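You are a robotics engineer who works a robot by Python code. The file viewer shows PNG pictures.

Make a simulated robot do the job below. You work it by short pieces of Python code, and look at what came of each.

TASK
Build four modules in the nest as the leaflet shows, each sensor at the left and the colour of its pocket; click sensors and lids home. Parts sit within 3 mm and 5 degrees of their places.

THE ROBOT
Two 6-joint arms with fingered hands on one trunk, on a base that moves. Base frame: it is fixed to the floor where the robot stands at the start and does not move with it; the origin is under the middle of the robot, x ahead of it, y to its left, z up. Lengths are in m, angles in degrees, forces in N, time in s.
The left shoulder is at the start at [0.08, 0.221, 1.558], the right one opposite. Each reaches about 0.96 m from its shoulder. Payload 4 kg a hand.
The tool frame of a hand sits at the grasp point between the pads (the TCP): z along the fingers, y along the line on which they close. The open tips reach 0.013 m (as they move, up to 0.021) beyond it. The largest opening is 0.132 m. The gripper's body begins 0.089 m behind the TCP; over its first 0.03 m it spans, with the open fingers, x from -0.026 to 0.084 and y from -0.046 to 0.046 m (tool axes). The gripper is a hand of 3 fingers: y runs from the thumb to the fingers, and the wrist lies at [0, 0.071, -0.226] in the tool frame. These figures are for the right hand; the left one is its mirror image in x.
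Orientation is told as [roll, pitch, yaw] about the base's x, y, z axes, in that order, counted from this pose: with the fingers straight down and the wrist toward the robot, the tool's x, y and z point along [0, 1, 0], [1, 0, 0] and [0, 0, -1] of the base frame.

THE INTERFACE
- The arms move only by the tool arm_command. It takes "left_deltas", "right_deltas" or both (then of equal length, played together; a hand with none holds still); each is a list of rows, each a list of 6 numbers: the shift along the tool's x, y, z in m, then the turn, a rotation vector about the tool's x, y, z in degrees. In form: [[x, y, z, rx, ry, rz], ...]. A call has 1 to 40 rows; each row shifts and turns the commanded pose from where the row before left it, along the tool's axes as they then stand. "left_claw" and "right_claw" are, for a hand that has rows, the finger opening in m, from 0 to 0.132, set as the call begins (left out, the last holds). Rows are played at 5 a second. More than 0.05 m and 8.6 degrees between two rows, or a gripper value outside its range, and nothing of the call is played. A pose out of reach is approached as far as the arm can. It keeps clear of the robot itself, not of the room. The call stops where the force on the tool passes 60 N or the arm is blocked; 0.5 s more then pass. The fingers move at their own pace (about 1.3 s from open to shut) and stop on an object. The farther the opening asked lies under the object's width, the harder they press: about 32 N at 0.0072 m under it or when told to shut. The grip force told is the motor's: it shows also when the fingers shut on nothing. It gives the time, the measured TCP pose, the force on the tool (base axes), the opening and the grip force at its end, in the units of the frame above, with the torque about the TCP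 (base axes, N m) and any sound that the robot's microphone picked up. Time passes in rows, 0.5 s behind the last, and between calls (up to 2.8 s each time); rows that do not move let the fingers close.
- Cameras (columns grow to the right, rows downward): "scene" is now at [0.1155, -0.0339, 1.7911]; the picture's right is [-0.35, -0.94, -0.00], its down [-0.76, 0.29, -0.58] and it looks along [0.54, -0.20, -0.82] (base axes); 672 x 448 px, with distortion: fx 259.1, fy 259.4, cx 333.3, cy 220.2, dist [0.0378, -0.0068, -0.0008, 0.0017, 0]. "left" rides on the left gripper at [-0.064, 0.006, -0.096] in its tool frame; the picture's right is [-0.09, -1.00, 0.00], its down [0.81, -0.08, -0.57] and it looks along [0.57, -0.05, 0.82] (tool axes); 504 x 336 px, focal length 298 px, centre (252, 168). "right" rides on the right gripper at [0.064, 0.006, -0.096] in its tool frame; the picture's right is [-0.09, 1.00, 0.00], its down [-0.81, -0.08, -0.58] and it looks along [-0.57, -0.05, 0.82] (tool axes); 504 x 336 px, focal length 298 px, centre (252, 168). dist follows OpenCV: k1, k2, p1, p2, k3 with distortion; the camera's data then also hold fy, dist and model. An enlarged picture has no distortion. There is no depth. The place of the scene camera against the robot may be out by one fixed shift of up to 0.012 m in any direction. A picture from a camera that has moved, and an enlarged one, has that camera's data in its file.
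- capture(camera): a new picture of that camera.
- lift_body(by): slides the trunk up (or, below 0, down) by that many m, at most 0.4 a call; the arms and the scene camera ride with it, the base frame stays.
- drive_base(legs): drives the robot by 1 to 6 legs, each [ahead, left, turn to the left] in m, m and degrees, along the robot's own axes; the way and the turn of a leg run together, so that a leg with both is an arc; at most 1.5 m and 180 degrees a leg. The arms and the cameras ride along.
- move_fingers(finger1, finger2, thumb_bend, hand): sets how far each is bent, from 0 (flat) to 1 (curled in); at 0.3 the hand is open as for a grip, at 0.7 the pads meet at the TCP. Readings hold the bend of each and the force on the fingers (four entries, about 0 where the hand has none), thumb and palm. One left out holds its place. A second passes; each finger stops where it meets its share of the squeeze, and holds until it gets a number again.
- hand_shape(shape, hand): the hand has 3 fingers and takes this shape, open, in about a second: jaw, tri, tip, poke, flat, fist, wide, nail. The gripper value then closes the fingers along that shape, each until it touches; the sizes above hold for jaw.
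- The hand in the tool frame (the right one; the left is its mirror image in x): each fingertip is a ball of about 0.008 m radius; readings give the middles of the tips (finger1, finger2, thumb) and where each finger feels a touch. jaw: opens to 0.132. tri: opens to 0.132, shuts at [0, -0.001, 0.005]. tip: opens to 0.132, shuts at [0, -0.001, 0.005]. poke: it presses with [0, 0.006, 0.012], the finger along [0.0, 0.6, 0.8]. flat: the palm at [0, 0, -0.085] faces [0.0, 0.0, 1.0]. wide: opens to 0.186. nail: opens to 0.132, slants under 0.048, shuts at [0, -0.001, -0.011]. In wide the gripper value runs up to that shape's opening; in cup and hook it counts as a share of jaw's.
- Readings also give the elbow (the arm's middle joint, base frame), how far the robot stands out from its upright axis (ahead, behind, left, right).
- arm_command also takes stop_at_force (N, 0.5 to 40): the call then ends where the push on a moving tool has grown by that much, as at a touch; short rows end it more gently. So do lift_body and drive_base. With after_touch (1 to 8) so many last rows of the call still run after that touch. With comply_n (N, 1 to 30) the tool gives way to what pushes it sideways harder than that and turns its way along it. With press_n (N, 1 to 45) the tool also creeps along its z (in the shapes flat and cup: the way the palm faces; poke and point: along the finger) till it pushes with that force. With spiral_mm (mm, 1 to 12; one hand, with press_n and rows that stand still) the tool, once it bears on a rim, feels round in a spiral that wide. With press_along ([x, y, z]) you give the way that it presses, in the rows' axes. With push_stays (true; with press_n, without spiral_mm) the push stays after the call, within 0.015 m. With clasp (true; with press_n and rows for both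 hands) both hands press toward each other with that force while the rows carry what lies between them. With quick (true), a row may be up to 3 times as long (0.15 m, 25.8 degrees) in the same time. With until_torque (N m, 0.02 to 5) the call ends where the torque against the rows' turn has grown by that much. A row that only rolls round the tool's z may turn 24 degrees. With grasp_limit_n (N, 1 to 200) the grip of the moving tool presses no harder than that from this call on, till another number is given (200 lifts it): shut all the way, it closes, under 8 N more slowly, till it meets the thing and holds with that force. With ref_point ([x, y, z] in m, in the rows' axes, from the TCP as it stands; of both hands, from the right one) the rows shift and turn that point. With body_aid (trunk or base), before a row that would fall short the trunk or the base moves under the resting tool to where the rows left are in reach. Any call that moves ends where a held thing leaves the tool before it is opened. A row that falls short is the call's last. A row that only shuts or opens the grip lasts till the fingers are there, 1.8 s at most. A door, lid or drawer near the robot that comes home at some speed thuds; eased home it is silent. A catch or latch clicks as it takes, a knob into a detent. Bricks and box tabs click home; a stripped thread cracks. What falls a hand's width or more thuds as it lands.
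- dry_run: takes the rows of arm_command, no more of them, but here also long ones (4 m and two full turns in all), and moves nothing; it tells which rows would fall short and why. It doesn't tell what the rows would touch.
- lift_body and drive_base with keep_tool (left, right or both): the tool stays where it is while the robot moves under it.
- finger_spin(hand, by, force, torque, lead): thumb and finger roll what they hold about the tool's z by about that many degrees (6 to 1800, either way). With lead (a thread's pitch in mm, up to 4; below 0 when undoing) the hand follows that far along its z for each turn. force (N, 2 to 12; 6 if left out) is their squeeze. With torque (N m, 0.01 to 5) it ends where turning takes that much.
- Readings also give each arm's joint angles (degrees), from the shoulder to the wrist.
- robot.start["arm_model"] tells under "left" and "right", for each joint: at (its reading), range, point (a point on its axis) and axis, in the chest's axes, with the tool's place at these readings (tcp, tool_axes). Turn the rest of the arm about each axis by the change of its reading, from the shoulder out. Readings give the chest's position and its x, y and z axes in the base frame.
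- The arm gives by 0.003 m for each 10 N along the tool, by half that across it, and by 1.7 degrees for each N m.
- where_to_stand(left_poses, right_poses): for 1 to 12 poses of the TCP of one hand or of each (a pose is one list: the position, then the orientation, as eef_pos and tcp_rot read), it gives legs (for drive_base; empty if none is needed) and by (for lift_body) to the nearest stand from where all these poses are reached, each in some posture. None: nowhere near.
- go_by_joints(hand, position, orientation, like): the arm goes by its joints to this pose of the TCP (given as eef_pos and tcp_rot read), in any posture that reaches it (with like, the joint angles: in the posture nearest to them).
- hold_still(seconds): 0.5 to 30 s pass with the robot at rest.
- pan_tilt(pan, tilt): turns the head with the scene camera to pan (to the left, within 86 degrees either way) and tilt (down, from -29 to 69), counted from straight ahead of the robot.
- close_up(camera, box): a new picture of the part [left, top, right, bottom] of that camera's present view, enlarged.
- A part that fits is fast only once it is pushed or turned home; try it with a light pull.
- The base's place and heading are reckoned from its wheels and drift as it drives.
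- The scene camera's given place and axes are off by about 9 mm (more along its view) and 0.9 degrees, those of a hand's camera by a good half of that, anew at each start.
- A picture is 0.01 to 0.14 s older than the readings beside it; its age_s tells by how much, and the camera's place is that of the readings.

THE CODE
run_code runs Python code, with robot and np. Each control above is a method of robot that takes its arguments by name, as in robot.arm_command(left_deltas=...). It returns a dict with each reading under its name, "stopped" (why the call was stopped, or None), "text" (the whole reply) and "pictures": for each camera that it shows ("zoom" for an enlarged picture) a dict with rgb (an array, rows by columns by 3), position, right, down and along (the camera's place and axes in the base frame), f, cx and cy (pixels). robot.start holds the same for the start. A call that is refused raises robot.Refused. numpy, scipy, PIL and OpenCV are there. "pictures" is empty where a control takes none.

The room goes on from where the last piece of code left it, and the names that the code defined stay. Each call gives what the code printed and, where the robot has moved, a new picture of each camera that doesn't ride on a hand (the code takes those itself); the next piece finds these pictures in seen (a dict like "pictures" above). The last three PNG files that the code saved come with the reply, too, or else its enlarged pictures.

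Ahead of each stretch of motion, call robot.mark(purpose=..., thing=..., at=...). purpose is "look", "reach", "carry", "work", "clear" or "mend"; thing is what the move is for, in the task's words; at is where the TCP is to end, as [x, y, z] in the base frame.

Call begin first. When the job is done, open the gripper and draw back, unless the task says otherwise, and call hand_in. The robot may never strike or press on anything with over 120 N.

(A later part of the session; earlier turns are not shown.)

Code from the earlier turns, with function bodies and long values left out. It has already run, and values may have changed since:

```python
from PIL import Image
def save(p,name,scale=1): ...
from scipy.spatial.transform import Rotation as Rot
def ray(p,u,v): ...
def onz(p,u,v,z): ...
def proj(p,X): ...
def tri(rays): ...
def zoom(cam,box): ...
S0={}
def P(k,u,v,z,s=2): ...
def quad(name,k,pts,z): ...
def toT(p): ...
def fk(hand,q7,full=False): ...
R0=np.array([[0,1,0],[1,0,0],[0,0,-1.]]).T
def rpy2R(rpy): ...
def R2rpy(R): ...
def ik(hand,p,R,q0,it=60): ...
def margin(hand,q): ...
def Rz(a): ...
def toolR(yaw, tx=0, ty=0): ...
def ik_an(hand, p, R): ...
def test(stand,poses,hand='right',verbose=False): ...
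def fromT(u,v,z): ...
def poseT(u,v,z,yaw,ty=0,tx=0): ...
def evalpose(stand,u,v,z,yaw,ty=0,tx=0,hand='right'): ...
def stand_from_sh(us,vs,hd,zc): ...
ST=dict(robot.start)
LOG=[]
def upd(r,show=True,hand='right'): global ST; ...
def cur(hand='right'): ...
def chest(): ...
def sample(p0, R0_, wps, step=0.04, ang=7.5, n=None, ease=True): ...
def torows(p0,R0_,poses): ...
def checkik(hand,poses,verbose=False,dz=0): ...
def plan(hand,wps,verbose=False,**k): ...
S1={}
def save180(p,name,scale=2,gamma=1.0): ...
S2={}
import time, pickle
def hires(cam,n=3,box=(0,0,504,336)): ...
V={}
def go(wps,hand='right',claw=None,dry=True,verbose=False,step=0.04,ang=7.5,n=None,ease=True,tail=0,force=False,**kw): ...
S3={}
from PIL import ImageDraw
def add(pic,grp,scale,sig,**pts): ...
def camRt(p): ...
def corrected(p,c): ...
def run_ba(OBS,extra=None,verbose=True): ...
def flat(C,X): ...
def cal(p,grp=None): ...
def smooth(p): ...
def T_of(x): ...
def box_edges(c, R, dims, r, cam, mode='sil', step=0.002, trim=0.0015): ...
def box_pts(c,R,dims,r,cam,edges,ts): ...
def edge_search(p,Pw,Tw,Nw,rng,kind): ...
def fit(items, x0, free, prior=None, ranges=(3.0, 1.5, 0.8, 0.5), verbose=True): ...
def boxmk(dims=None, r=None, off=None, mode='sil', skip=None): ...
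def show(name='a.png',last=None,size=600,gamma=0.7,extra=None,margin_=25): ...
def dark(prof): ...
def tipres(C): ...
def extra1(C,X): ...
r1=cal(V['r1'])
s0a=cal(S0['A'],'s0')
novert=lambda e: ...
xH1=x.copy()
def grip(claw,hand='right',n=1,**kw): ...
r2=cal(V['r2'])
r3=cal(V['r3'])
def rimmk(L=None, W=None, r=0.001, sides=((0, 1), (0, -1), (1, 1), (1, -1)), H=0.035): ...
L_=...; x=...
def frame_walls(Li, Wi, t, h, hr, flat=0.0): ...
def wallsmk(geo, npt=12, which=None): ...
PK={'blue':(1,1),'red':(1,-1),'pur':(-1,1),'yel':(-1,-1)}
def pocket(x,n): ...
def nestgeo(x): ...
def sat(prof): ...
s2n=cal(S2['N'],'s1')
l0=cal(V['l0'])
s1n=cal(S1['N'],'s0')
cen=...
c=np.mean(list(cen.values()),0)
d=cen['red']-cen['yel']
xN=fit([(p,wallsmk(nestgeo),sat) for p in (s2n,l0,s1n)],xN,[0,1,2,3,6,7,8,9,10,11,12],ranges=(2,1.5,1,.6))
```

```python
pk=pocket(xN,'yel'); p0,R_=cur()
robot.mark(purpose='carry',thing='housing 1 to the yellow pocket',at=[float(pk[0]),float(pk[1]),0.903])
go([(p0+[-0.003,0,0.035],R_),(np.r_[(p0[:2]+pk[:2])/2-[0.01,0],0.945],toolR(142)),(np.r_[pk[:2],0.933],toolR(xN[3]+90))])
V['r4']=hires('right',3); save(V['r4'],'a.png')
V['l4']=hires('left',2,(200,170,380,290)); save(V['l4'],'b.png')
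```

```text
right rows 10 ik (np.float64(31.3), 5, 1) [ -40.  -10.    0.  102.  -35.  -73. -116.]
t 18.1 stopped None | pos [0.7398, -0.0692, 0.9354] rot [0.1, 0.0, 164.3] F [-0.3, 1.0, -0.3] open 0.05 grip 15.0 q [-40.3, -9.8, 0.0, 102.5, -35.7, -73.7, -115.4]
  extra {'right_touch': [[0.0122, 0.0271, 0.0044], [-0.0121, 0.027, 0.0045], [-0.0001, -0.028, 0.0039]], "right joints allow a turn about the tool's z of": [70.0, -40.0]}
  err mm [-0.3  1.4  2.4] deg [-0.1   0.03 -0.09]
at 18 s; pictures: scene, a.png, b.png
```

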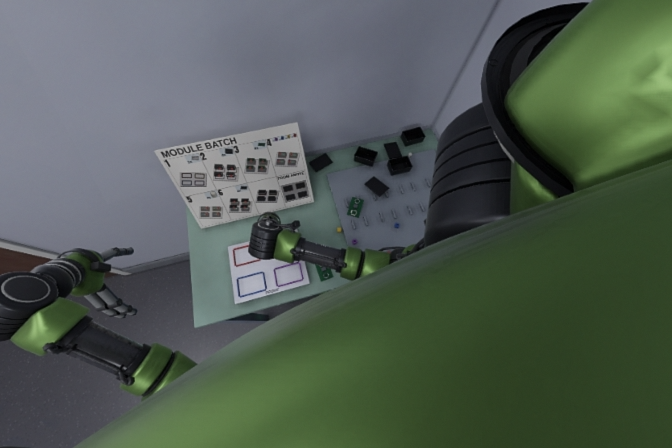

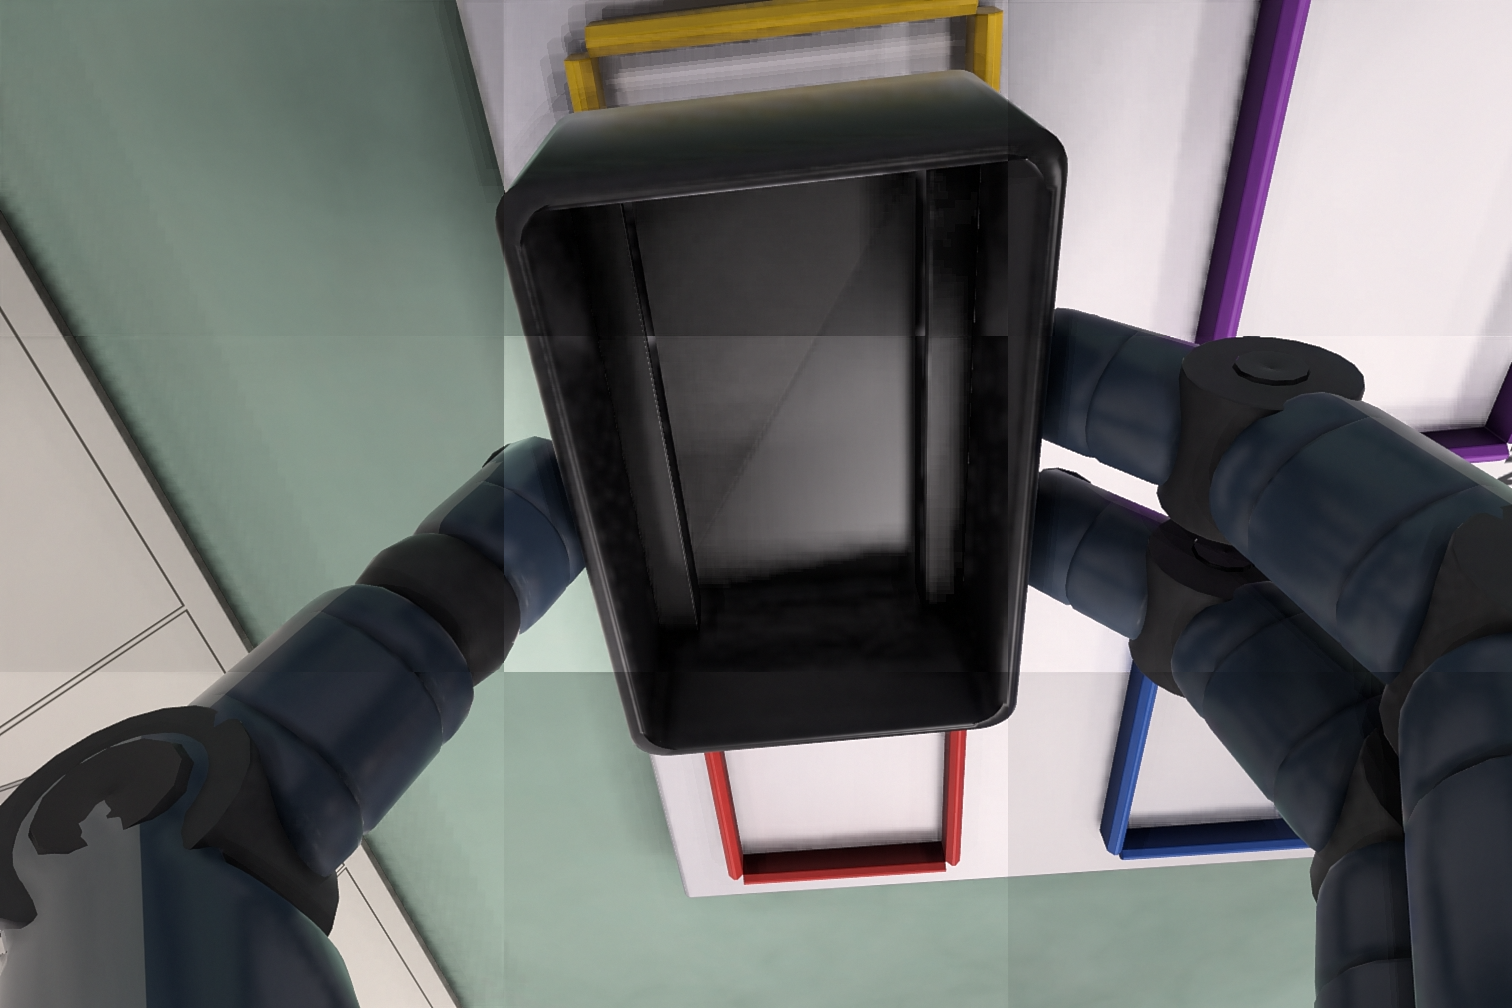

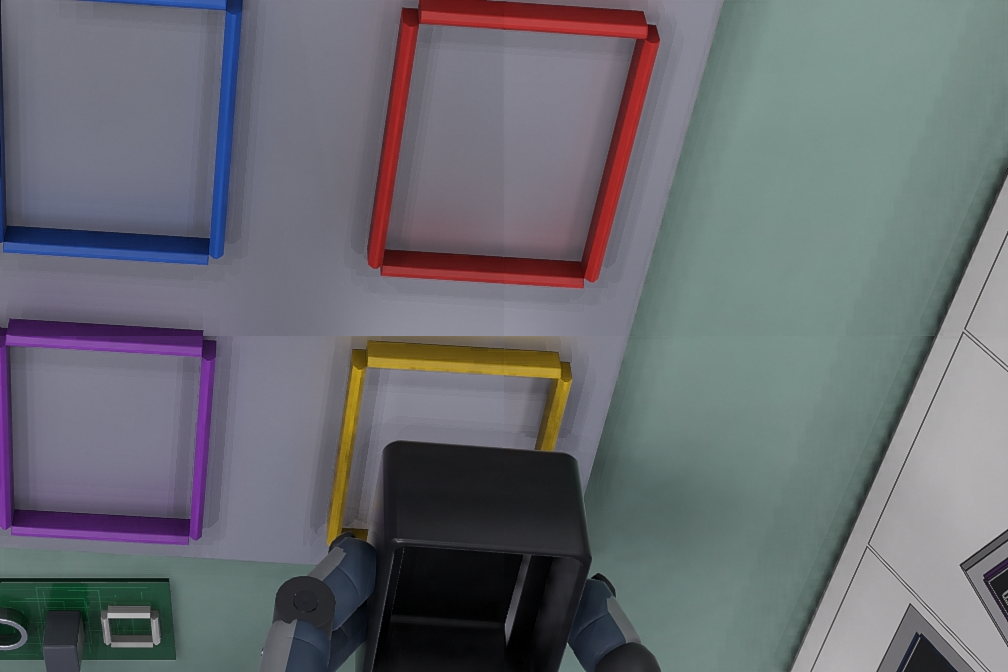

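```python
from scipy.ndimage import binary_dilation, binary_opening
def darkmask(p,thr=95,grow=5):
    a=smooth(p); mx=a.max(-1); mn=a.min(-1)
    m=(mx<thr)&((mx-mn)<0.55*mx+6)
    return binary_dilation(binary_opening(m,iterations=3),iterations=grow)
def withmask(p,m): q=dict(p); q['mask']=m; smooth(q); return q
def moved_cam(p,xa,xb):
    # camera moved so that a thing fitted at xa is at xb
    ta,Ra=T_of(xa); tb,Rb=T_of(xb); R=Rb@Ra.T; q=dict(p)
    q['position']=R@(p['position']-ta)+tb
    for k in ('right','down','along'): q[k]=R@p[k]
    if 'tcp' in p: q['tcp_n']=(R@(p['tcp'][0]-ta)+tb,R@p['tcp'][1])
    q['mask']=None; return q
r4=cal(V['r4']); l4=cal(V['l4'])
xN[11],xN[12]=.005,.007
r4m=withmask(r4,darkmask(r4)); l4m=withmask(l4,darkmask(l4,70))
xa=fit([(r4m,wallsmk(nestgeo,20),sat)],xN,[0,1,2,3,4,5,8,9,10,11,12],prior={4:(0,.3),5:(0,.3),11:(.005,.001),12:(.007,.001)},ranges=(3,2,1,.6,.4)); print(xa); La=fit.last
xb=fit([(l4m,wallsmk(nestgeo,20),sat)],xN,[0,1,2,3,4,5,8,9,10,11,12],prior={4:(0,.3),5:(0,.3),11:(.005,.001),12:(.007,.001)},ranges=(3,2,1,.6,.4)); print(xb)
def overlay(last,name,scale=1,crop=None,gamma=0.8):
    p=last[0][0]; a=((np.asarray(p['rgb'])/255.)**gamma*255).astype(np.uint8); im=Image.fromarray(a)
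    o=np.zeros(2)
    if crop: im=im.crop(crop); o=np.array(crop[:2])
    im=im.resize((int(im.width*scale),int(im.height*scale)),Image.BICUBIC); d=ImageDraw.Draw(im)
    for p,Pw,m,ok in last:
        for q,k in zip((proj(p,Pw)-o)*scale,ok): d.ellipse([q[0]-1.5,q[1]-1.5,q[0]+1.5,q[1]+1.5],fill=(0,255,0) if k else (255,160,0))
    im.save(name)
overlay(La,'a.png',crop=(450,0,1512,920))
```

```text
n 132/640 med|e| 0.16px in1px 0.93 px/mm 4.7
[ 0.7042  0.0037  0.878  74.4846  0.2327 -0.8215  0.1241  0.1041  0.0835  0.056   0.0042  0.0051  0.0063]
   n 491/640 med|e| 0.10px in1px 1.00 px/mm 3.5
[ 0.7062  0.0025  0.8779 74.568  -0.1448 -0.1124  0.1241  0.1041  0.0833  0.0563  0.004   0.0064  0.0085]
at 18 s; pictures: a.png
```

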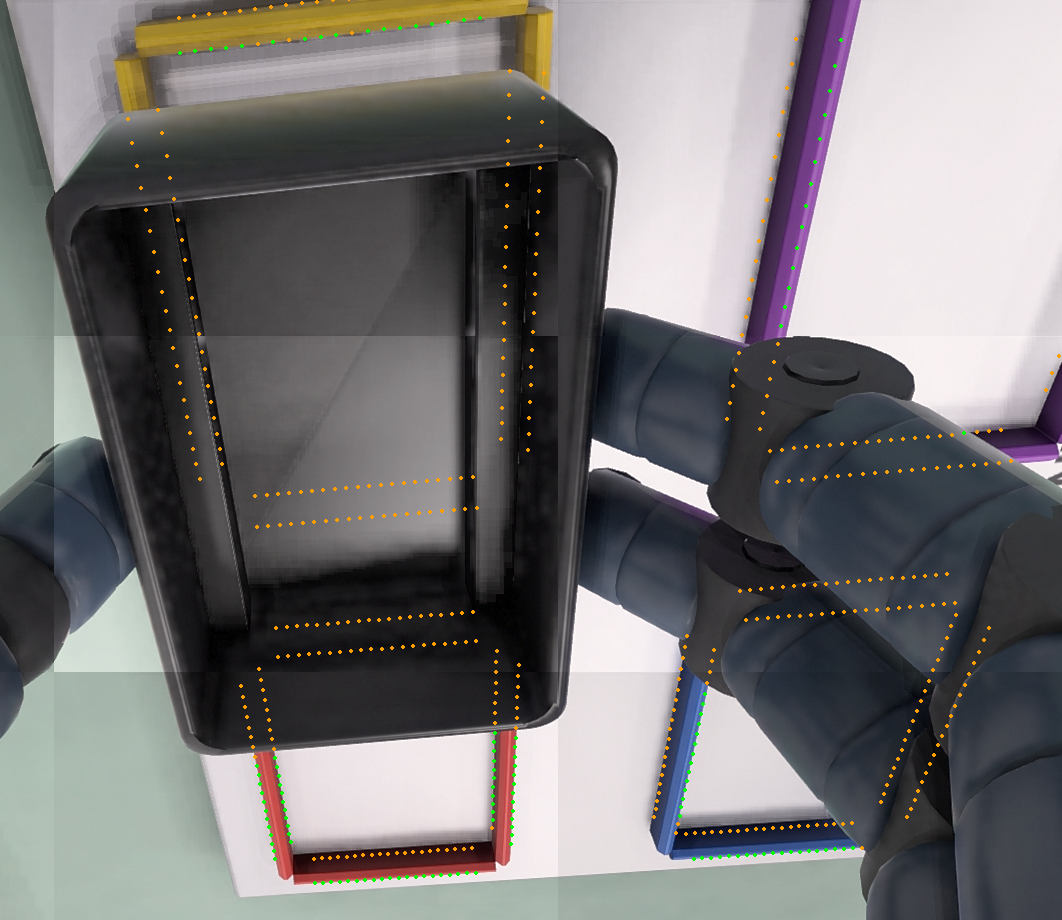

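```python
def score(tol=1.2):
    s=0
    for p,Pw,m,ok in fit.last: s+=((np.linalg.norm(proj(p,Pw)-m,axis=1)<tol)&ok).sum()
    return s
def mfit(items,x0,free,sd,prior=None,ranges=(3,2,1,.6),N=12,seed=0):
    rs=np.random.RandomState(seed); best=None
    for i in range(N):
        x=np.array(x0,float)
        if i: 
            for k,s in sd.items(): x[k]+=rs.randn()*s
        x=fit(items,x,free,prior=prior,ranges=ranges,verbose=False); sc=score()
        if best is None or sc>best[0]: best=(sc,x)
    print('  best',best[0]); return fit(items,best[1],free,prior=prior,ranges=ranges[-2:])
xN[8:13]=[.0833,.0563,.004,.0058,.0078]
t=time.time()
xa=mfit([(r4m,wallsmk(nestgeo,20),sat)],xN,[0,1,2,3,4,5],{0:.002,1:.002,2:.002},prior={4:(0,.3),5:(0,.3)},ranges=(4,2,1,.6)); print(xa,time.time()-t)
xa=fit([(r4m,wallsmk(nestgeo,20),sat)],xa,[0,1,2,3,4,5,8,9,10,11,12],prior={4:(0,.3),5:(0,.3),11:(.0058,.001),12:(.0078,.001)},ranges=(1,.6,.4)); print(xa)
overlay(fit.last,'a.png',crop=(450,0,1512,920))
```

```text
best 129
   n 135/640 med|e| 0.13px in1px 0.96 px/mm 4.7
[ 0.704   0.0032  0.8788 74.4253  0.2119  0.1848  0.1241  0.1041  0.0833  0.0563  0.004   0.0058  0.0078] 3.506983995437622
   n 133/640 med|e| 0.06px in1px 0.98 px/mm 4.7
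[ 0.7039  0.0033  0.8785 74.3579  0.1556  0.0163  0.1241  0.1041  0.0831  0.0562  0.004   0.0059  0.0079]
at 18 s; pictures: a.png
```

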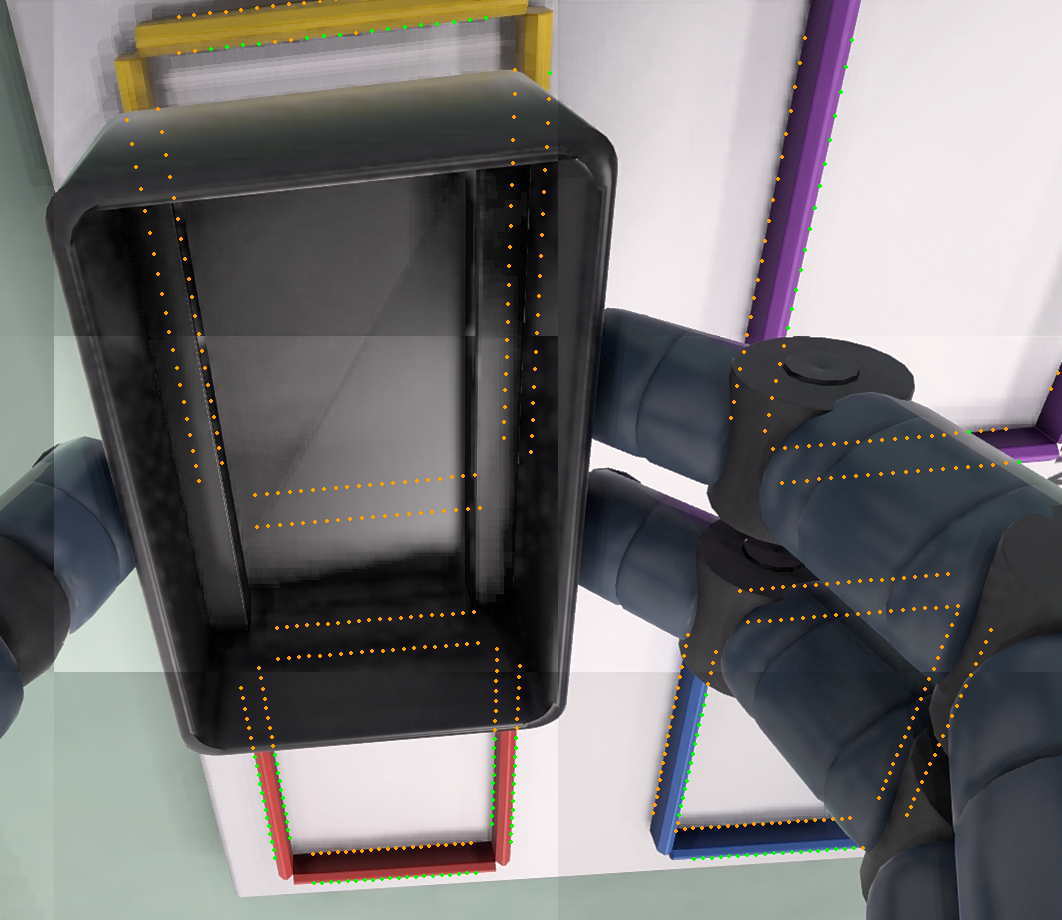

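```python
xN[8:13]=[.0831,.0562,.004,.006,.008]
def register(p,thr=70,N=6,sd=0.0015,x0=None,ranges=(3,2,1,.6),mask=None,quiet=False):
    m=darkmask(p,thr) if mask is None else mask
    xx=xN.copy() if x0 is None else x0
    xa=mfit([(withmask(p,m),wallsmk(nestgeo,20),sat)],xx,[0,1,2,3,4,5],{0:sd,1:sd,2:sd},prior={4:(0,.3),5:(0,.3),0:(xx[0],.004),1:(xx[1],.004),2:(xx[2],.003),3:(xx[3],.5)},ranges=ranges,N=N)
    print('  nest seen at',np.round((xa[:3]-xN[:3])*1000,2),np.round(xa[3:6]-xN[3:6],2))
    return moved_cam(p,xa,xN),xa
def colmask(p,thr=95):
    a=smooth(p); mx=a.max(-1); mn=a.min(-1); r,g,b=a[...,0],a[...,1],a[...,2]
    m=(mx<thr)&(((mx-mn)<0.3*mx+4)|((b>=mx)&(r>0.35*b)&(g>r)))
    return binary_dilation(binary_opening(m,iterations=3),iterations=4)
r4n,xa=register(r4,mask=colmask(r4),x0=np.r_[xa[:6],xN[6:]]); l4n,xb=register(l4,mask=colmask(l4,70))
p_,R_=r4n['tcp_n']; x=np.r_[p_[:2],p_[2]-0.0245,xN[3],0,0,.082,.055,.035,.0025]
x=fit([(p,boxmk(skip=novert),dark) for p in (r4n,l4n)],x,[0,1,2,3,4,5,6,7,8],prior={8:(.035,.001),6:(.082,.001)},ranges=(2.5,1.5,.8,.5)); print(x); show('a.png',size=700)
t_,Rh=T_of(x); print('in tool',R_.T@(t_-p_),'to pocket mm',(pocket(xN,'yel')-t_)*1000)
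```

```text
best 185
   n 196/640 med|e| 0.26px in1px 0.91 px/mm 4.7
  nest seen at [-2.6   0.07  0.34] [0.08 0.21 0.2 ]
  best 486
   n 492/640 med|e| 0.23px in1px 0.96 px/mm 3.5
  nest seen at [-0.47 -0.57 -0.09] [ 0.17 -0.1  -0.13]
   n 123/132 med|e| 0.15px in1px 0.88 px/mm 8.1
   n 77/132 med|e| 0.24px in1px 0.91 px/mm 3.5
[ 0.7431 -0.071   0.9085 74.2256 -1.1143 -0.2541  0.0795  0.054   0.0381  0.0025]
in tool [ 0.0013 -0.0013  0.0266] to pocket mm [ -3.0122   0.4598 -30.2092]
at 18 s; pictures: a.png
```

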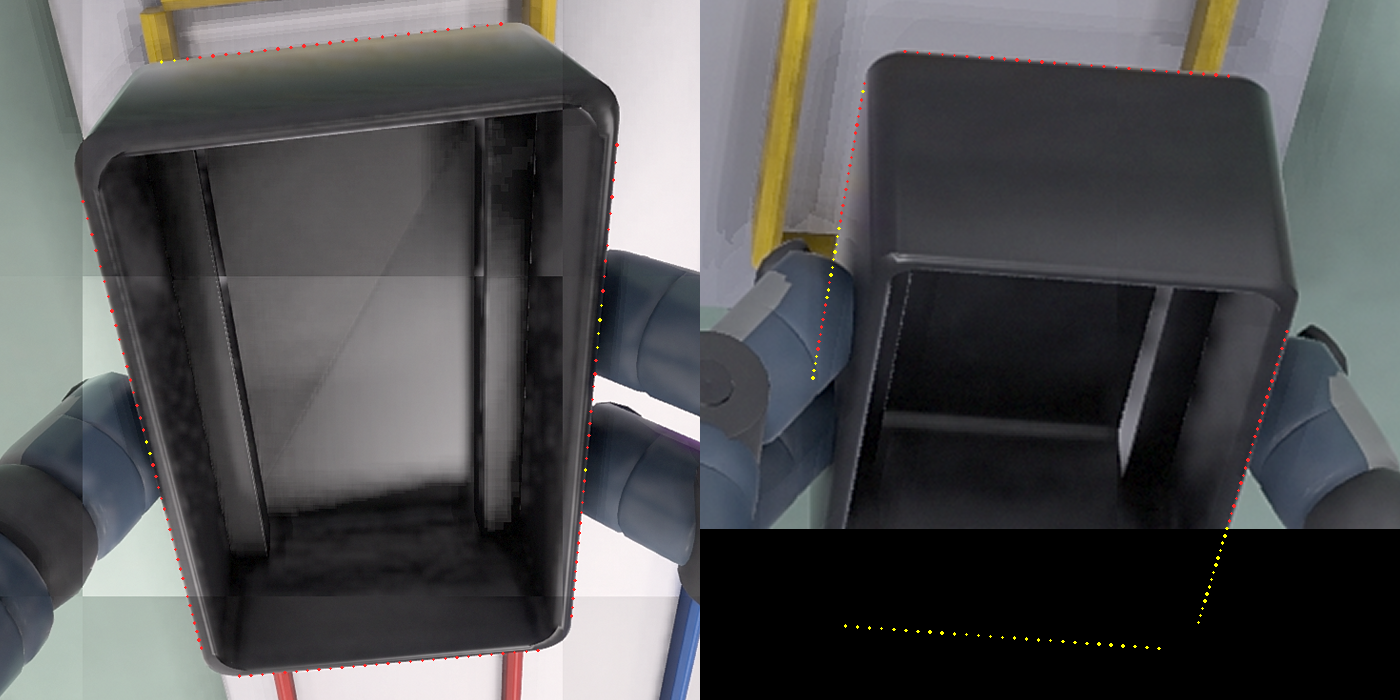

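```python
def housmk(L=None,W=None,H=None,rt=0.0012,rb=0.003,rv=0.004,vert=True):
    def geo(x):
        D=np.array([x[6] if L is None else L,x[7] if W is None else W,x[8] if H is None else H]); t,R=T_of(x); return t+R@np.array([0,0,D[2]/2]),R,D
    def mk(x,cam):
        c,R,D=geo(x); E=box_edges(c,R,D,0,cam)
        top=[e for e in E if (e[0]==0 and e[2]==1) or (e[0]==1 and e[1]==1)]; ver=[e for e in E if e[0]==2 and vert]; bot=[e for e in E if e not in top and e[0]!=2]
        def fn(x):
            c,R,D=geo(x); o=[box_pts(c,R,D,r,cam,EE,[np.linspace(-.82,.82,{0:30,1:24,2:12}[e[0]]) for e in EE]) for EE,r in ((top,rt),(bot,rb),(ver,rv)) if EE]
            return tuple(np.vstack([a[i] for a in o]) for i in range(3))
        return fn
    return mk
V['l4b']=hires('left',2,(200,200,380,320)); l4b=cal(V['l4b']); l4bn=moved_cam(l4b,xb,xN)
for rb in (.002,.003,.004):
    x=np.r_[0.7431,-0.071,0.9105,74.3,-1,0,.082,.055,.035,.0025]
    x=fit([(p,housmk(rb=rb),dark) for p in (r4n,l4bn)],x,[0,1,2,3,4,5,6,7,8],ranges=(2,1.2,.8,.5)); print(rb,x)
    t_,Rh=T_of(x); print('in tool',R_.T@(t_-p_),'to pocket mm',(pocket(xN,'yel')-t_)*1000)
    if rb==.003: show('a.png',size=700); xh=x.copy()
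```

```text
n 120/132 med|e| 0.23px in1px 0.78 px/mm 8.2
   n 110/132 med|e| 0.17px in1px 0.96 px/mm 3.5
0.002 [ 0.7433 -0.0703  0.91   74.2369 -1.1642 -0.3685  0.0813  0.0546  0.0344  0.0025]
in tool [ 0.0005 -0.0014  0.025 ] to pocket mm [ -3.2601  -0.2673 -31.7724]
   n 121/132 med|e| 0.30px in1px 0.80 px/mm 8.2
   n 113/132 med|e| 0.24px in1px 0.93 px/mm 3.5
0.003 [ 0.7433 -0.0703  0.9094 74.2573 -1.1159 -0.4503  0.0813  0.0545  0.035   0.0025]
in tool [ 0.0005 -0.0014  0.0257] to pocket mm [ -3.2434  -0.2368 -31.1281]
   n 121/132 med|e| 0.32px in1px 0.81 px/mm 8.2
   n 111/132 med|e| 0.21px in1px 0.94 px/mm 3.5
0.004 [ 0.7433 -0.0704  0.9088 74.289  -1.0657 -0.5642  0.0813  0.0546  0.0357  0.0025]
in tool [ 0.0006 -0.0013  0.0263] to pocket mm [ -3.2071  -0.2209 -30.5003]
at 18 s; pictures: a.png
```

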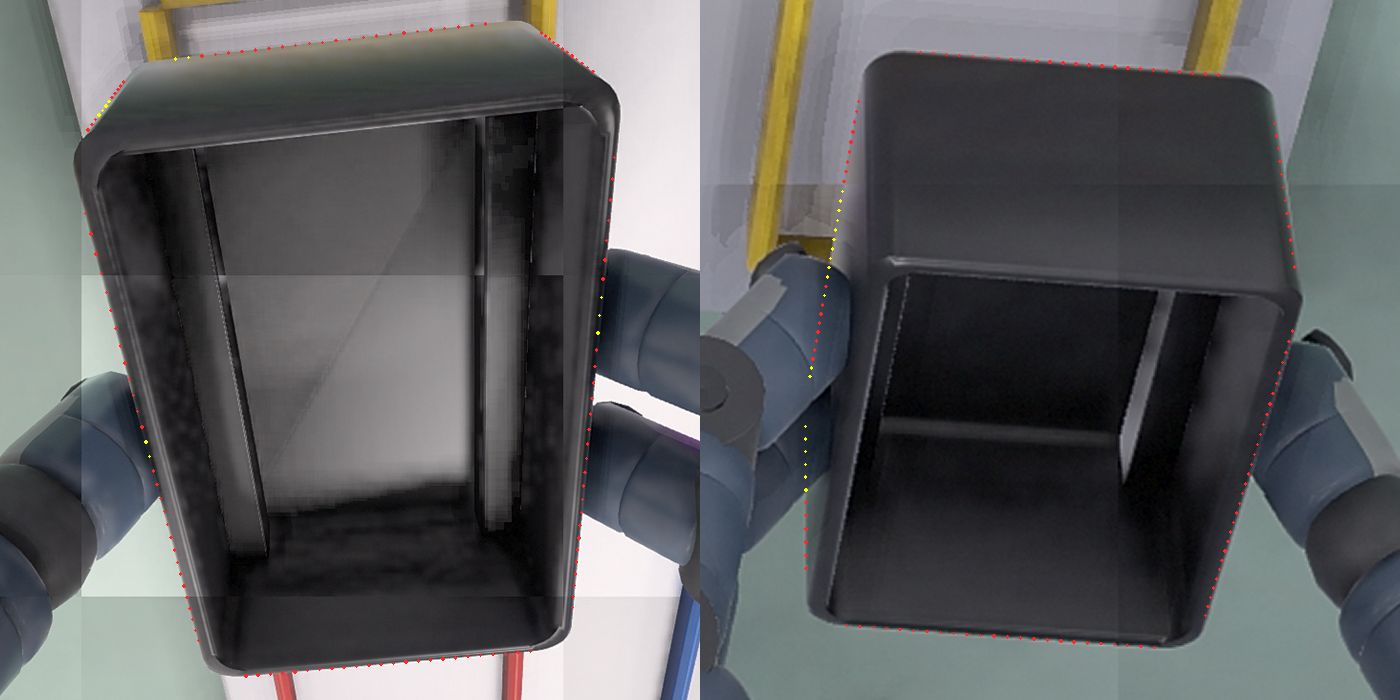

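```python
def target_tcp(xobj,tgt_t,tgt_R,tcp_n):
    # TCP pose (as the robot reads it) that brings the held thing from xobj (nest frame) to the target
    t_,Rh=T_of(xobj); pn,Rn=tcp_n; D=tgt_R@Rh.T
    p1=D@(pn-t_)+tgt_t; R1=D@Rn
    p0,R0_=cur(); return p0+R0_@Rn.T@(p1-pn),R0_@Rn.T@R1
pt,Rt=target_tcp(xh,pocket(xN,'yel'),Rz(xN[3]),r4n['tcp_n']); print(pt,R2rpy(Rt))
go([(pt+[0,0,0.014],Rt),(pt+[0,0,-0.004],Rt)],step=0.005,ease=False,stop_at_force=5)
V['r5']=hires('right',2); save(V['r5'],'a.png')
V['l5']=hires('left',1,(240,210,360,290)); save(V['l5'],'b.png',1.5)
```

```text
[ 0.737  -0.0695  0.9043] [  0.5506  -1.1161 164.4348]
right rows 8 ik (np.float64(41.9), 5, 0) [ -40.   -9.    0.   96.  -35.  -69. -113.]
t 20.6 stopped stopped in row 8 (right hand): the force on the tool changed by as much as was asked; the commanded pose now lies on the row's line, as far along as the tool got | pos [0.7376, -0.07, 0.9015] rot [0.0, -1.2, 164.5] F [0.7, -0.8, -0.4] open 0.05 grip 15.2 q [-39.8, -9.3, 0.0, 96.9, -35.4, -69.7, -113.0]
  extra {'right_touch': [[0.0126, 0.0266, 0.005], [-0.0119, 0.0275, 0.0047], [-0.0002, -0.0277, 0.0041]], "right joints allow a turn about the tool's z of": [70.0, -40.0], 'stopped in row 8 (right hand)': "the force on the tool changed by as much as was asked; the commanded pose now lies on the row's line, as far along as the tool got"}
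  err mm [ 0.6 -0.5  1.2] deg [ 0.55 -0.07  0.05]
at 21 s; pictures: scene, a.png, b.png
```

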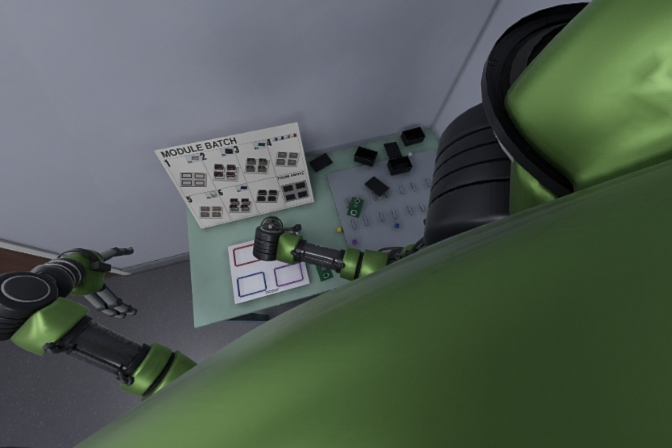

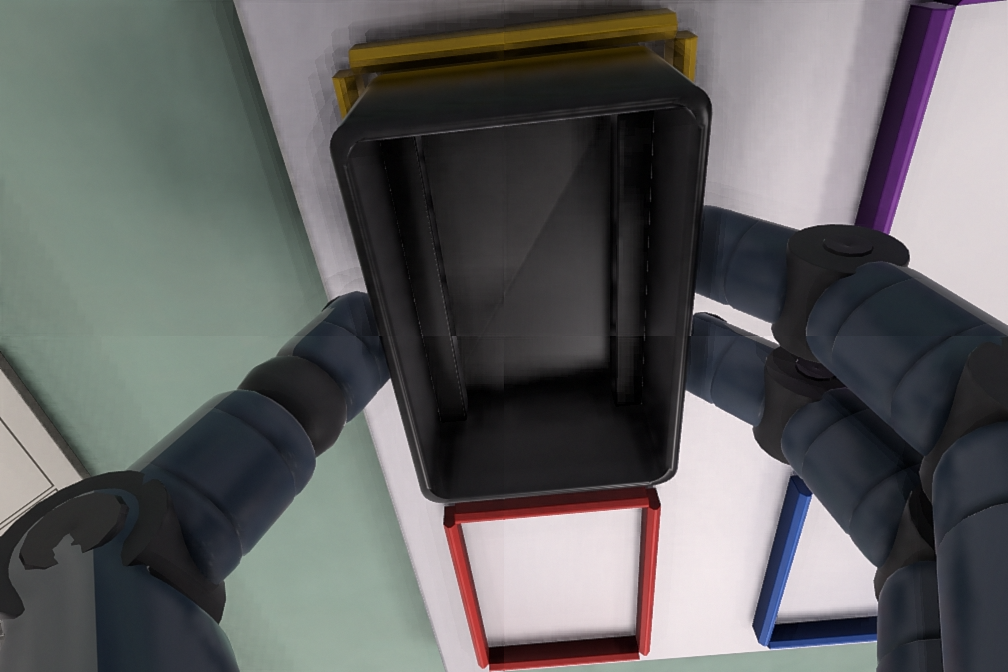

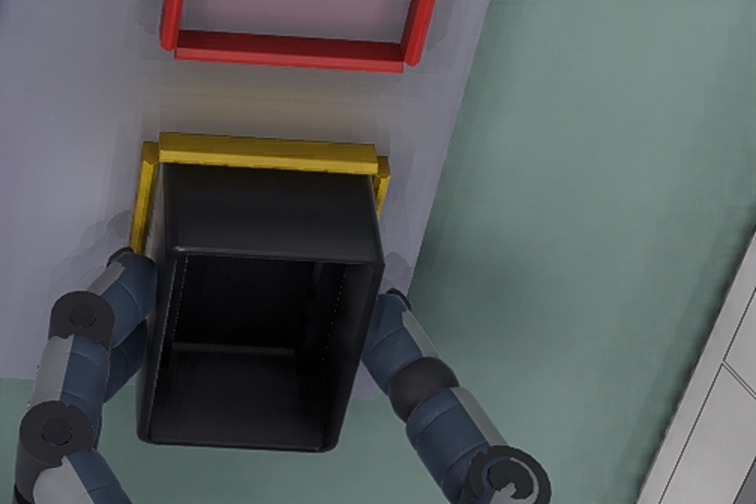

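```python
HD=(0.0813,0.0545,0.035)
r5=cal(V['r5']); r5n,xa5=register(r5,mask=colmask(r5),x0=np.r_[xa[:6],xN[6:]])
x=np.r_[pocket(xN,'yel'),xN[3],0,0]
x=fit([(r5n,housmk(*HD,vert=False),dark)],x,[0,1,2,3],ranges=(1.5,1,.6)); print(x,(x[:3]-pocket(xN,'yel'))*1000, r5n['tcp_n'][0])
s3b=cal(S3['B'],'s1'); s0b=cal(S0['B'],'s0'); r0=cal(V['r0']); XH={}; L_=[]
for n,pts,z,views in [('H2',[(120,447),(185,332),(423,403),(365,527)],0.902,(s3b,s0a,r0)),('H3',[(560,510),(803,453),(866,595),(618,655)],0.906,(s3b,s0b,r0)),('H4',[(735,146),(960,88),(1027,211),(800,277)],0.899,(s3b,s0b,r0))]:
    Q=np.array([onz(s3b,u/2,v/2,z) for u,v in pts]); e=[Q[1]-Q[0]+Q[2]-Q[3],Q[2]-Q[1]+Q[3]-Q[0]]; d=max(e,key=np.linalg.norm)
    x=np.r_[Q.mean(0)[:2],z-.035,np.degrees(np.arctan2(d[1],d[0]))%180,0,0]
    x=mfit([(p,housmk(*HD),dark) for p in views],x,[0,1,2,3,4,5],{0:.001,1:.001,2:.002,4:2,5:2} if n=='H2' else {0:.001,1:.001,2:.001},N=6); print(n,x,toT(x[:3])); XH[n]=x; L_.append((dict(fit.last[0][0]),)+fit.last[0][1:])
show('a.png',last=L_,size=400)
```

```text
best 208
   n 225/640 med|e| 0.28px in1px 0.95 px/mm 3.7
  nest seen at [-2.89 -0.39  0.55] [0.34 0.24 0.17]
   n 82/108 med|e| 0.16px in1px 0.98 px/mm 5.5
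[ 0.7407 -0.0702  0.8776 74.2728  0.      0.    ] [ 0.6451  0.411  -0.6185] [ 0.7399 -0.0699  0.901 ]
  best 343
   n 108/132 med|e| 0.30px in1px 0.93 px/mm 1.6
   n 115/132 med|e| 0.31px in1px 0.96 px/mm 1.5
   n 130/132 med|e| 0.27px in1px 0.85 px/mm 2.9
H2 [ 0.8982 -0.5254  0.869  35.9516  5.2895  4.2183] [0.4676 0.3208 0.869 ]
  best 323
   n 132/132 med|e| 0.25px in1px 0.83 px/mm 1.6
   n 117/132 med|e| 0.27px in1px 0.92 px/mm 1.6
   n 126/132 med|e| 0.63px in1px 0.78 px/mm 3.2
H3 [ 0.7939 -0.6149  0.8715 74.4421  1.3749 -0.0822] [0.3924 0.2058 0.8715]
  best 396
   n 132/132 med|e| 0.14px in1px 1.00 px/mm 1.5
   n 132/132 med|e| 0.37px in1px 1.00 px/mm 1.5
   n 132/132 med|e| 0.24px in1px 0.99 px/mm 2.4
H4 [ 0.8842 -0.7506  0.8635 76.7507  1.0399  0.0849] [0.517  0.1006 0.8635]
at 21 s; pictures: a.png
```

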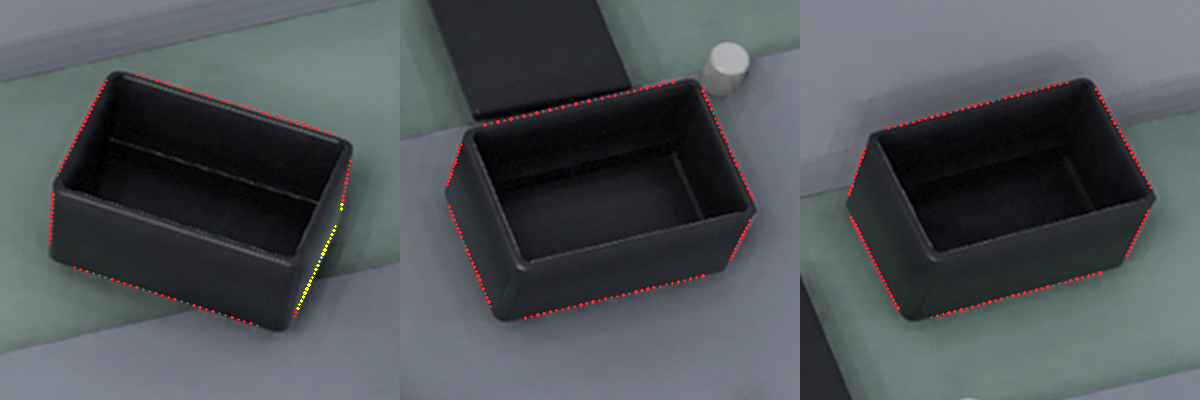

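```python
def toolR_obj(x,yawoff): return T_of(x)[1]@Rz(yawoff)@R0
p0,R_=cur()
robot.mark(purpose='clear',thing='housing 1',at=[float(p0[0]),float(p0[1]),0.95])
grip(0.08)
x=XH['H2']; R=toolR_obj(x,90); c=x[:3]+T_of(x)[1][:,2]*0.025
robot.mark(purpose='reach',thing='housing 2',at=[float(a) for a in c])
hov=c-R[:,2]*0.075+R[:,0]*0.025
go([(p0+[0,0,0.04],R_),(np.array([0.75,-0.20,0.975]),toolR(150)),(hov,R)],claw=0.085,step=0.045)
V['r6']=hires('right',3); save(V['r6'],'a.png')
```

```text
t 21.8 stopped None | pos [0.7375, -0.0716, 0.9019] rot [0.0, -1.2, 164.4] F [-0.7, -0.4, 0.0] open 0.0783 grip 0.1 q [-39.9, -9.3, 0.0, 96.8, -35.4, -69.6, -112.8]
  extra {'left_mean force': [0.04, 0.24, 0.18], 'right_mean force': [0.06, -0.33, 0.33], "right joints allow a turn about the tool's z of": [70.0, -40.0]}
  tips [[0.0127, 0.0469, 0.0058], [-0.0122, 0.0468, 0.0043], [0.0, -0.0489, 0.0044]] ff [0.0, 0.0, 0.1, 0.0, 0.1, 0.0]
right rows 15 ik (np.float64(20.2), 6, 12) [  32.   16.    0.   79.  -20.  -66. -151.]
t 25.2 stopped None | pos [0.8895, -0.542, 0.9716] rot [4.4, -5.5, 125.9] F [-0.3, -0.1, 0.3] open 0.0837 grip 0.0 q [31.3, 15.3, 0.0, 80.7, -19.7, -66.9, -151.6]
  extra {"right joints allow a turn about the tool's z of": [110.0, -10.0]}
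  err mm [0.1 1.2 1.5] deg [0.09 0.26 0.35]
at 25 s; pictures: scene, a.png
```

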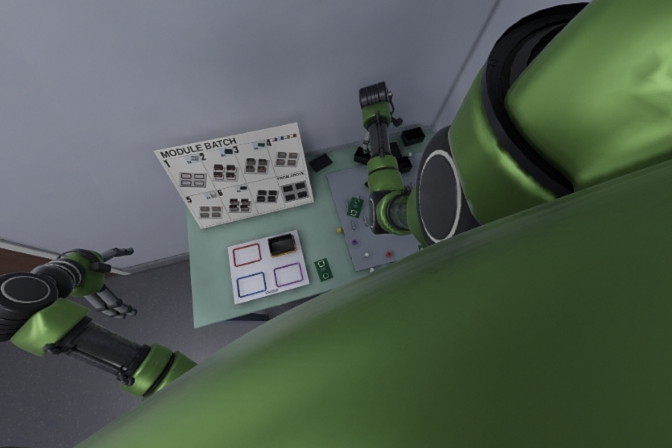

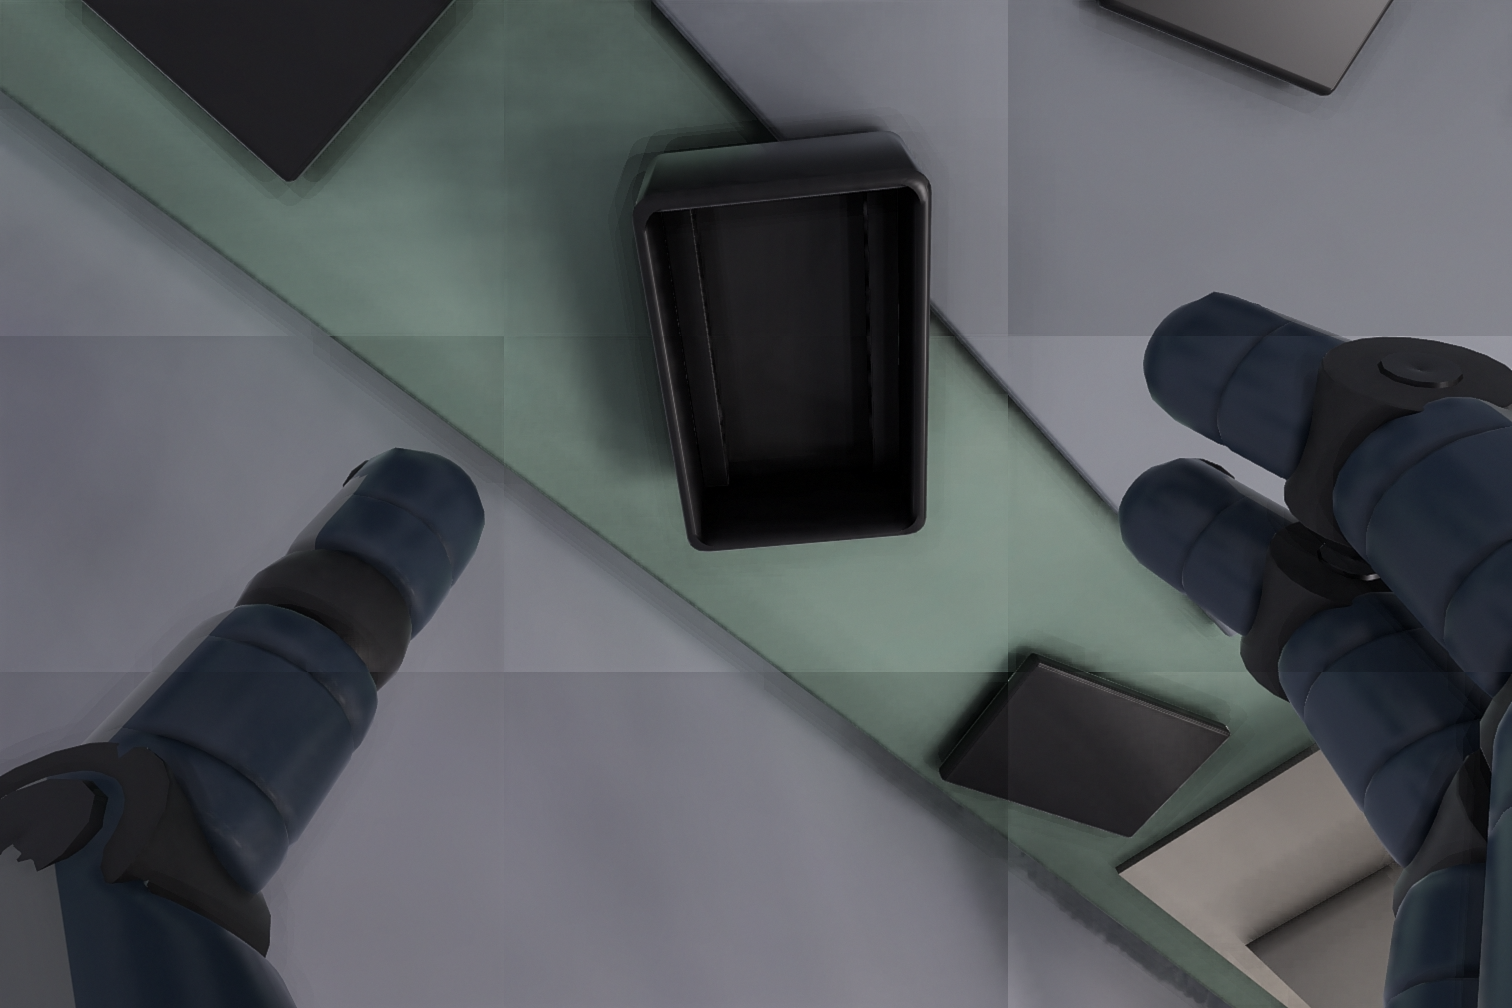

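```python
for k in V:
    if k[0]=='r':
        p_,R_=V[k]['tcp']; Rc,tc=camRt(V[k]); print(k,np.round(R_.T@(tc-p_)*1000,2),np.round(R_.T@Rc[:,2],4),np.round(R_.T@Rc[:,0],4))
r6=cal(V['r6'])
x=mfit([(r6,housmk(*HD),dark)],XH['H2'],[0,1,2,3,4,5],{0:.001,1:.001,2:.001},prior={4:(5.3,1),5:(4.2,1),2:(.869,.002)},N=8); print(x); show('a.png',size=500)
```

```text
r0 [ 63.63   7.57 -96.47] [-0.5729 -0.0563  0.8176] [-0.0937  0.9956  0.0028]
r1 [ 62.83   5.83 -96.8 ] [-0.5736 -0.055   0.8172] [-0.0949  0.9955  0.0003]
r2 [ 64.45   5.84 -97.41] [-0.5723 -0.0537  0.8184] [-0.0933  0.9956  0.0001]
r3 [ 64.54   5.89 -97.31] [-0.5729 -0.054   0.8179] [-0.0933  0.9956  0.0003]
r4 [ 63.11   5.89 -95.89] [-0.57   -0.0535  0.8199] [-0.0935  0.9956  0.    ]
r5 [ 63.25   5.99 -97.8 ] [-0.5707 -0.0534  0.8195] [-0.0923  0.9957  0.0007]
r6 [ 63.16   5.44 -98.3 ] [-0.5734 -0.0545  0.8174] [-0.0928  0.9957  0.0014]
  best 87
   n 108/132 med|e| 0.26px in1px 0.93 px/mm 4.8
[ 0.8975 -0.5258  0.8699 35.9089  4.1976  3.0544]
at 25 s; pictures: a.png
```

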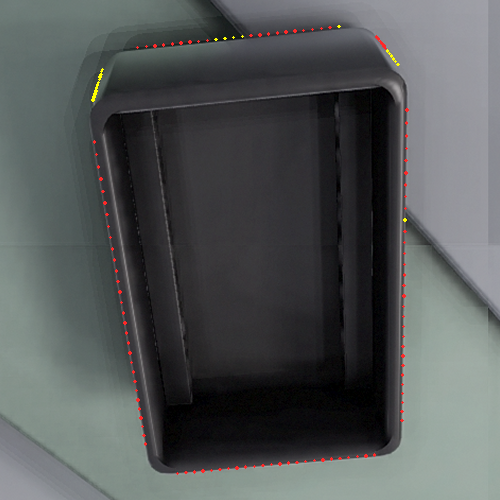

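```python
for k in V:
    if k[0]=='l': print(k,V[k]['position'],V[k]['along'])
MR=Rot.from_matrix([V[k]['tcp'][1].T@camRt(V[k])[0] for k in V if k[0]=='r']).mean().as_matrix(); MT=np.array([0.0637,0.006,-0.0964]); print(MR)
def tcp_from_cam(p):
    Rc,tc=camRt(p); U,_,Vt=np.linalg.svd(Rc); R=U@Vt@MR.T; return tc-R@MT,R
for k in V:
    if k[0]=='r': V[k]['tcp_read']=V[k]['tcp']; V[k]['tcp']=tcp_from_cam(V[k])
_cc={}
def cur(hand='right'):
    if hand!='right': return np.array(ST[hand+'_eef_pos'],float),rpy2R(ST[hand+'_tcp_rot'])
    key=(len(LOG),ST['time_s'])
    if _cc.get('k')!=key: _cc['k']=key; _cc['v']=tcp_from_cam(robot.capture(camera='right')['pictures']['right'])
    return _cc['v'][0].copy(),_cc['v'][1].copy()
print(cur()[0],V['r6']['tcp'][0],ST['right_eef_pos'])
XH['H2']=x
R=toolR_obj(x,90); c=x[:3]+T_of(x)[1][:,2]*0.0245+R[:,1]*0.0005
go([(c-R[:,2]*0.03,R),(c,R)],step=0.03)
grip(0.04,grasp_limit_n=15)
V['r7']=hires('right',2); save(V['r7'],'a.png',0.7)
```

```text
l0 [0.7743 0.3409 1.2139] [-0.1088 -0.5667 -0.8168]
l1 [0.774  0.3418 1.2146] [-0.1089 -0.5668 -0.8167]
l4 [0.7739 0.342  1.2145] [-0.1089 -0.567  -0.8166]
l4b [0.7739 0.342  1.2145] [-0.1089 -0.567  -0.8166]
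l5 [0.7743 0.3422 1.2144] [-0.109  -0.567  -0.8165]
[[-0.0934 -0.8147 -0.5723]
 [ 0.9956 -0.076  -0.0543]
 [ 0.0008 -0.5748  0.8183]]
[ 0.8906 -0.5421  0.9735] [ 0.8906 -0.5421  0.9735] [0.8895, -0.542, 0.9716]
right rows 5 ik (np.float64(21.7), 6, 0) [  29.   17.    0.   64.  -24.  -53. -142.]
t 26.7 stopped None | pos [0.8984, -0.527, 0.8934] rot [3.2, -3.7, 125.4] F [-0.3, 0.2, -0.7] open 0.0837 grip 0.1 q [29.2, 16.1, 0.0, 66.0, -24.3, -53.1, -141.8]
  extra {"right joints allow a turn about the tool's z of": [80.0, -20.0]}
  err mm [-0.4 -0.  -1. ] deg [-0.43 -0.2  -0.27]
t 28.1 stopped None | pos [0.8986, -0.527, 0.8933] rot [3.2, -3.7, 125.4] F [-1.2, -0.8, -0.3] open 0.0506 grip 15.4 q [29.2, 16.2, 0.0, 65.9, -24.3, -53.1, -141.8]
  extra {'left_mean force': [-0.11, 0.1, 0.14], 'right_mean force': [-0.06, 0.03, 0.19], 'right_touch': [[0.0113, 0.0281, 0.0044], [-0.0117, 0.0291, 0.0054], [0.0002, -0.0271, 0.0031]], "right joints allow a turn about the tool's z of": [80.0, -20.0]}
  tips [[0.0118, 0.0343, 0.0055], [-0.0122, 0.0342, 0.0044], [0.0002, -0.0325, 0.0025]] ff [7.1, 7.2, 0.0, 0.0, 14.3, 0.1]
at 28 s; pictures: scene, a.png
```

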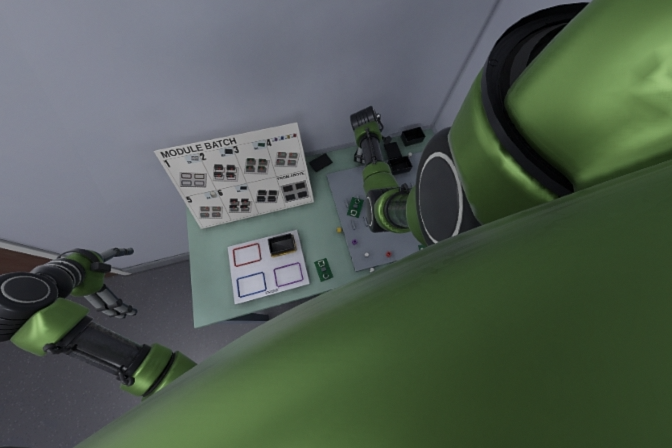

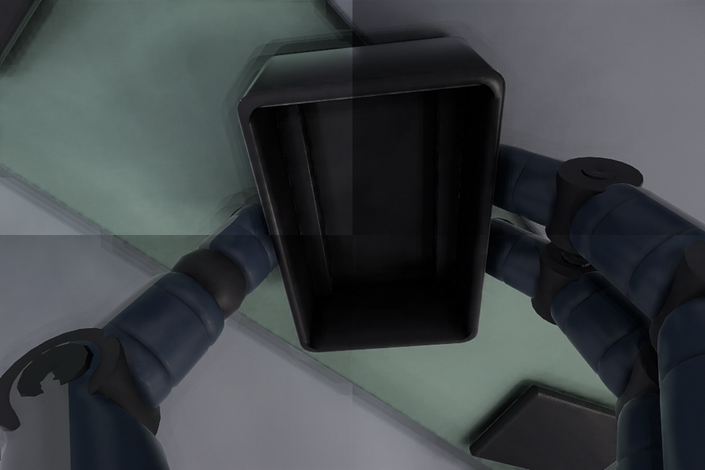

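```python
NOFF=np.array([-0.0027,-0.0002,0.0004])  # where the right hand at yaw 164 finds the nest
pk=pocket(xN,'pur')+NOFF; p0,R_=cur()
robot.mark(purpose='carry',thing='housing 2 to the purple pocket',at=[float(pk[0]),float(pk[1]),0.903])
go([(p0+[-0.004,0.003,0.04],R_),(np.array([0.76,-0.33,0.96]),toolR(143)),(np.r_[pk[:2]+[-0.003,-0.04],0.948],toolR(162)),(np.r_[pk[:2],0.930],toolR(xN[3]+90))],step=0.045)
def lbox(X,w=150):
    pl_=cal(robot.capture(camera='left')['pictures']['left'],'left'); u,v=proj(pl_,X)[0]
    x0=int(np.clip(u-w/2,0,504-w)); y0=int(np.clip(v-w/3,0,336-w*2/3)); return (x0,y0,x0+w,y0+w*2//3)
def look_both(k,w=180):
    V['r'+k]=hires('right',3); V['l'+k]=hires('left',2,lbox(cur()[0]+[0,0.02,-0.02],w)); return cal(V['r'+k]),cal(V['l'+k])
rr_,ll_=look_both('8')
rn,xa=register(rr_,mask=colmask(rr_),x0=np.r_[xN[:3]+NOFF,xN[3:]]); Lr=fit.last; ln,xb=register(ll_,mask=colmask(ll_,70))
p_,R_=rn['tcp_n']; x=np.r_[p_[:2],p_[2]-0.025,xN[3],0,0]
xh=mfit([(p,housmk(*HD),dark) for p in (rn,ln)],x,[0,1,2,3,4,5],{0:.001,1:.001,2:.001,4:1,5:1},N=6,ranges=(2.5,1.5,.8,.5)); print(xh); show('a.png',size=600)
t_,Rh=T_of(xh); print('in tool',R_.T@(t_-p_),'to pocket mm',(pocket(xN,'pur')-t_)*1000)
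overlay(Lr,'b.png',0.6)
```

```text
right rows 16 ik (np.float64(21.0), 6, 3) [-59. -16.   0. 107. -39. -84. -99.]
t 31.9 stopped None | pos [0.6358, -0.0425, 0.9294] rot [0.2, 0.1, 164.1] F [-0.2, -0.2, 0.3] open 0.0506 grip 14.4 q [-59.8, -15.5, 0.0, 106.7, -39.6, -84.6, -98.6]
  extra {'right_touch': [[0.0109, 0.0277, 0.0051], [-0.0122, 0.029, 0.0042], [-0.0002, -0.0268, 0.0028]], "right joints allow a turn about the tool's z of": [50.0, -60.0]}
  err mm [-1.2  1.8  1.7] deg [-0.1   0.02 -0.26]
  best 212
   n 213/640 med|e| 0.15px in1px 0.99 px/mm 4.7
  nest seen at [-3.09  0.09  1.21] [ 0.12  0.24 -0.09]
  best 287
   n 287/640 med|e| 0.33px in1px 0.97 px/mm 3.5
  nest seen at [-0.41 -0.3   0.12] [ 0.21 -0.1  -0.52]
  best 217
   n 124/132 med|e| 0.31px in1px 0.74 px/mm 8.3
   n 122/132 med|e| 0.51px in1px 0.85 px/mm 3.6
[ 0.6381 -0.0404  0.9057 74.2795  0.5576  1.1671]
in tool [-0.0003  0.0008  0.0246] to pocket mm [  1.6895  -2.2235 -27.4585]
at 32 s; pictures: scene, a.png, b.png
```

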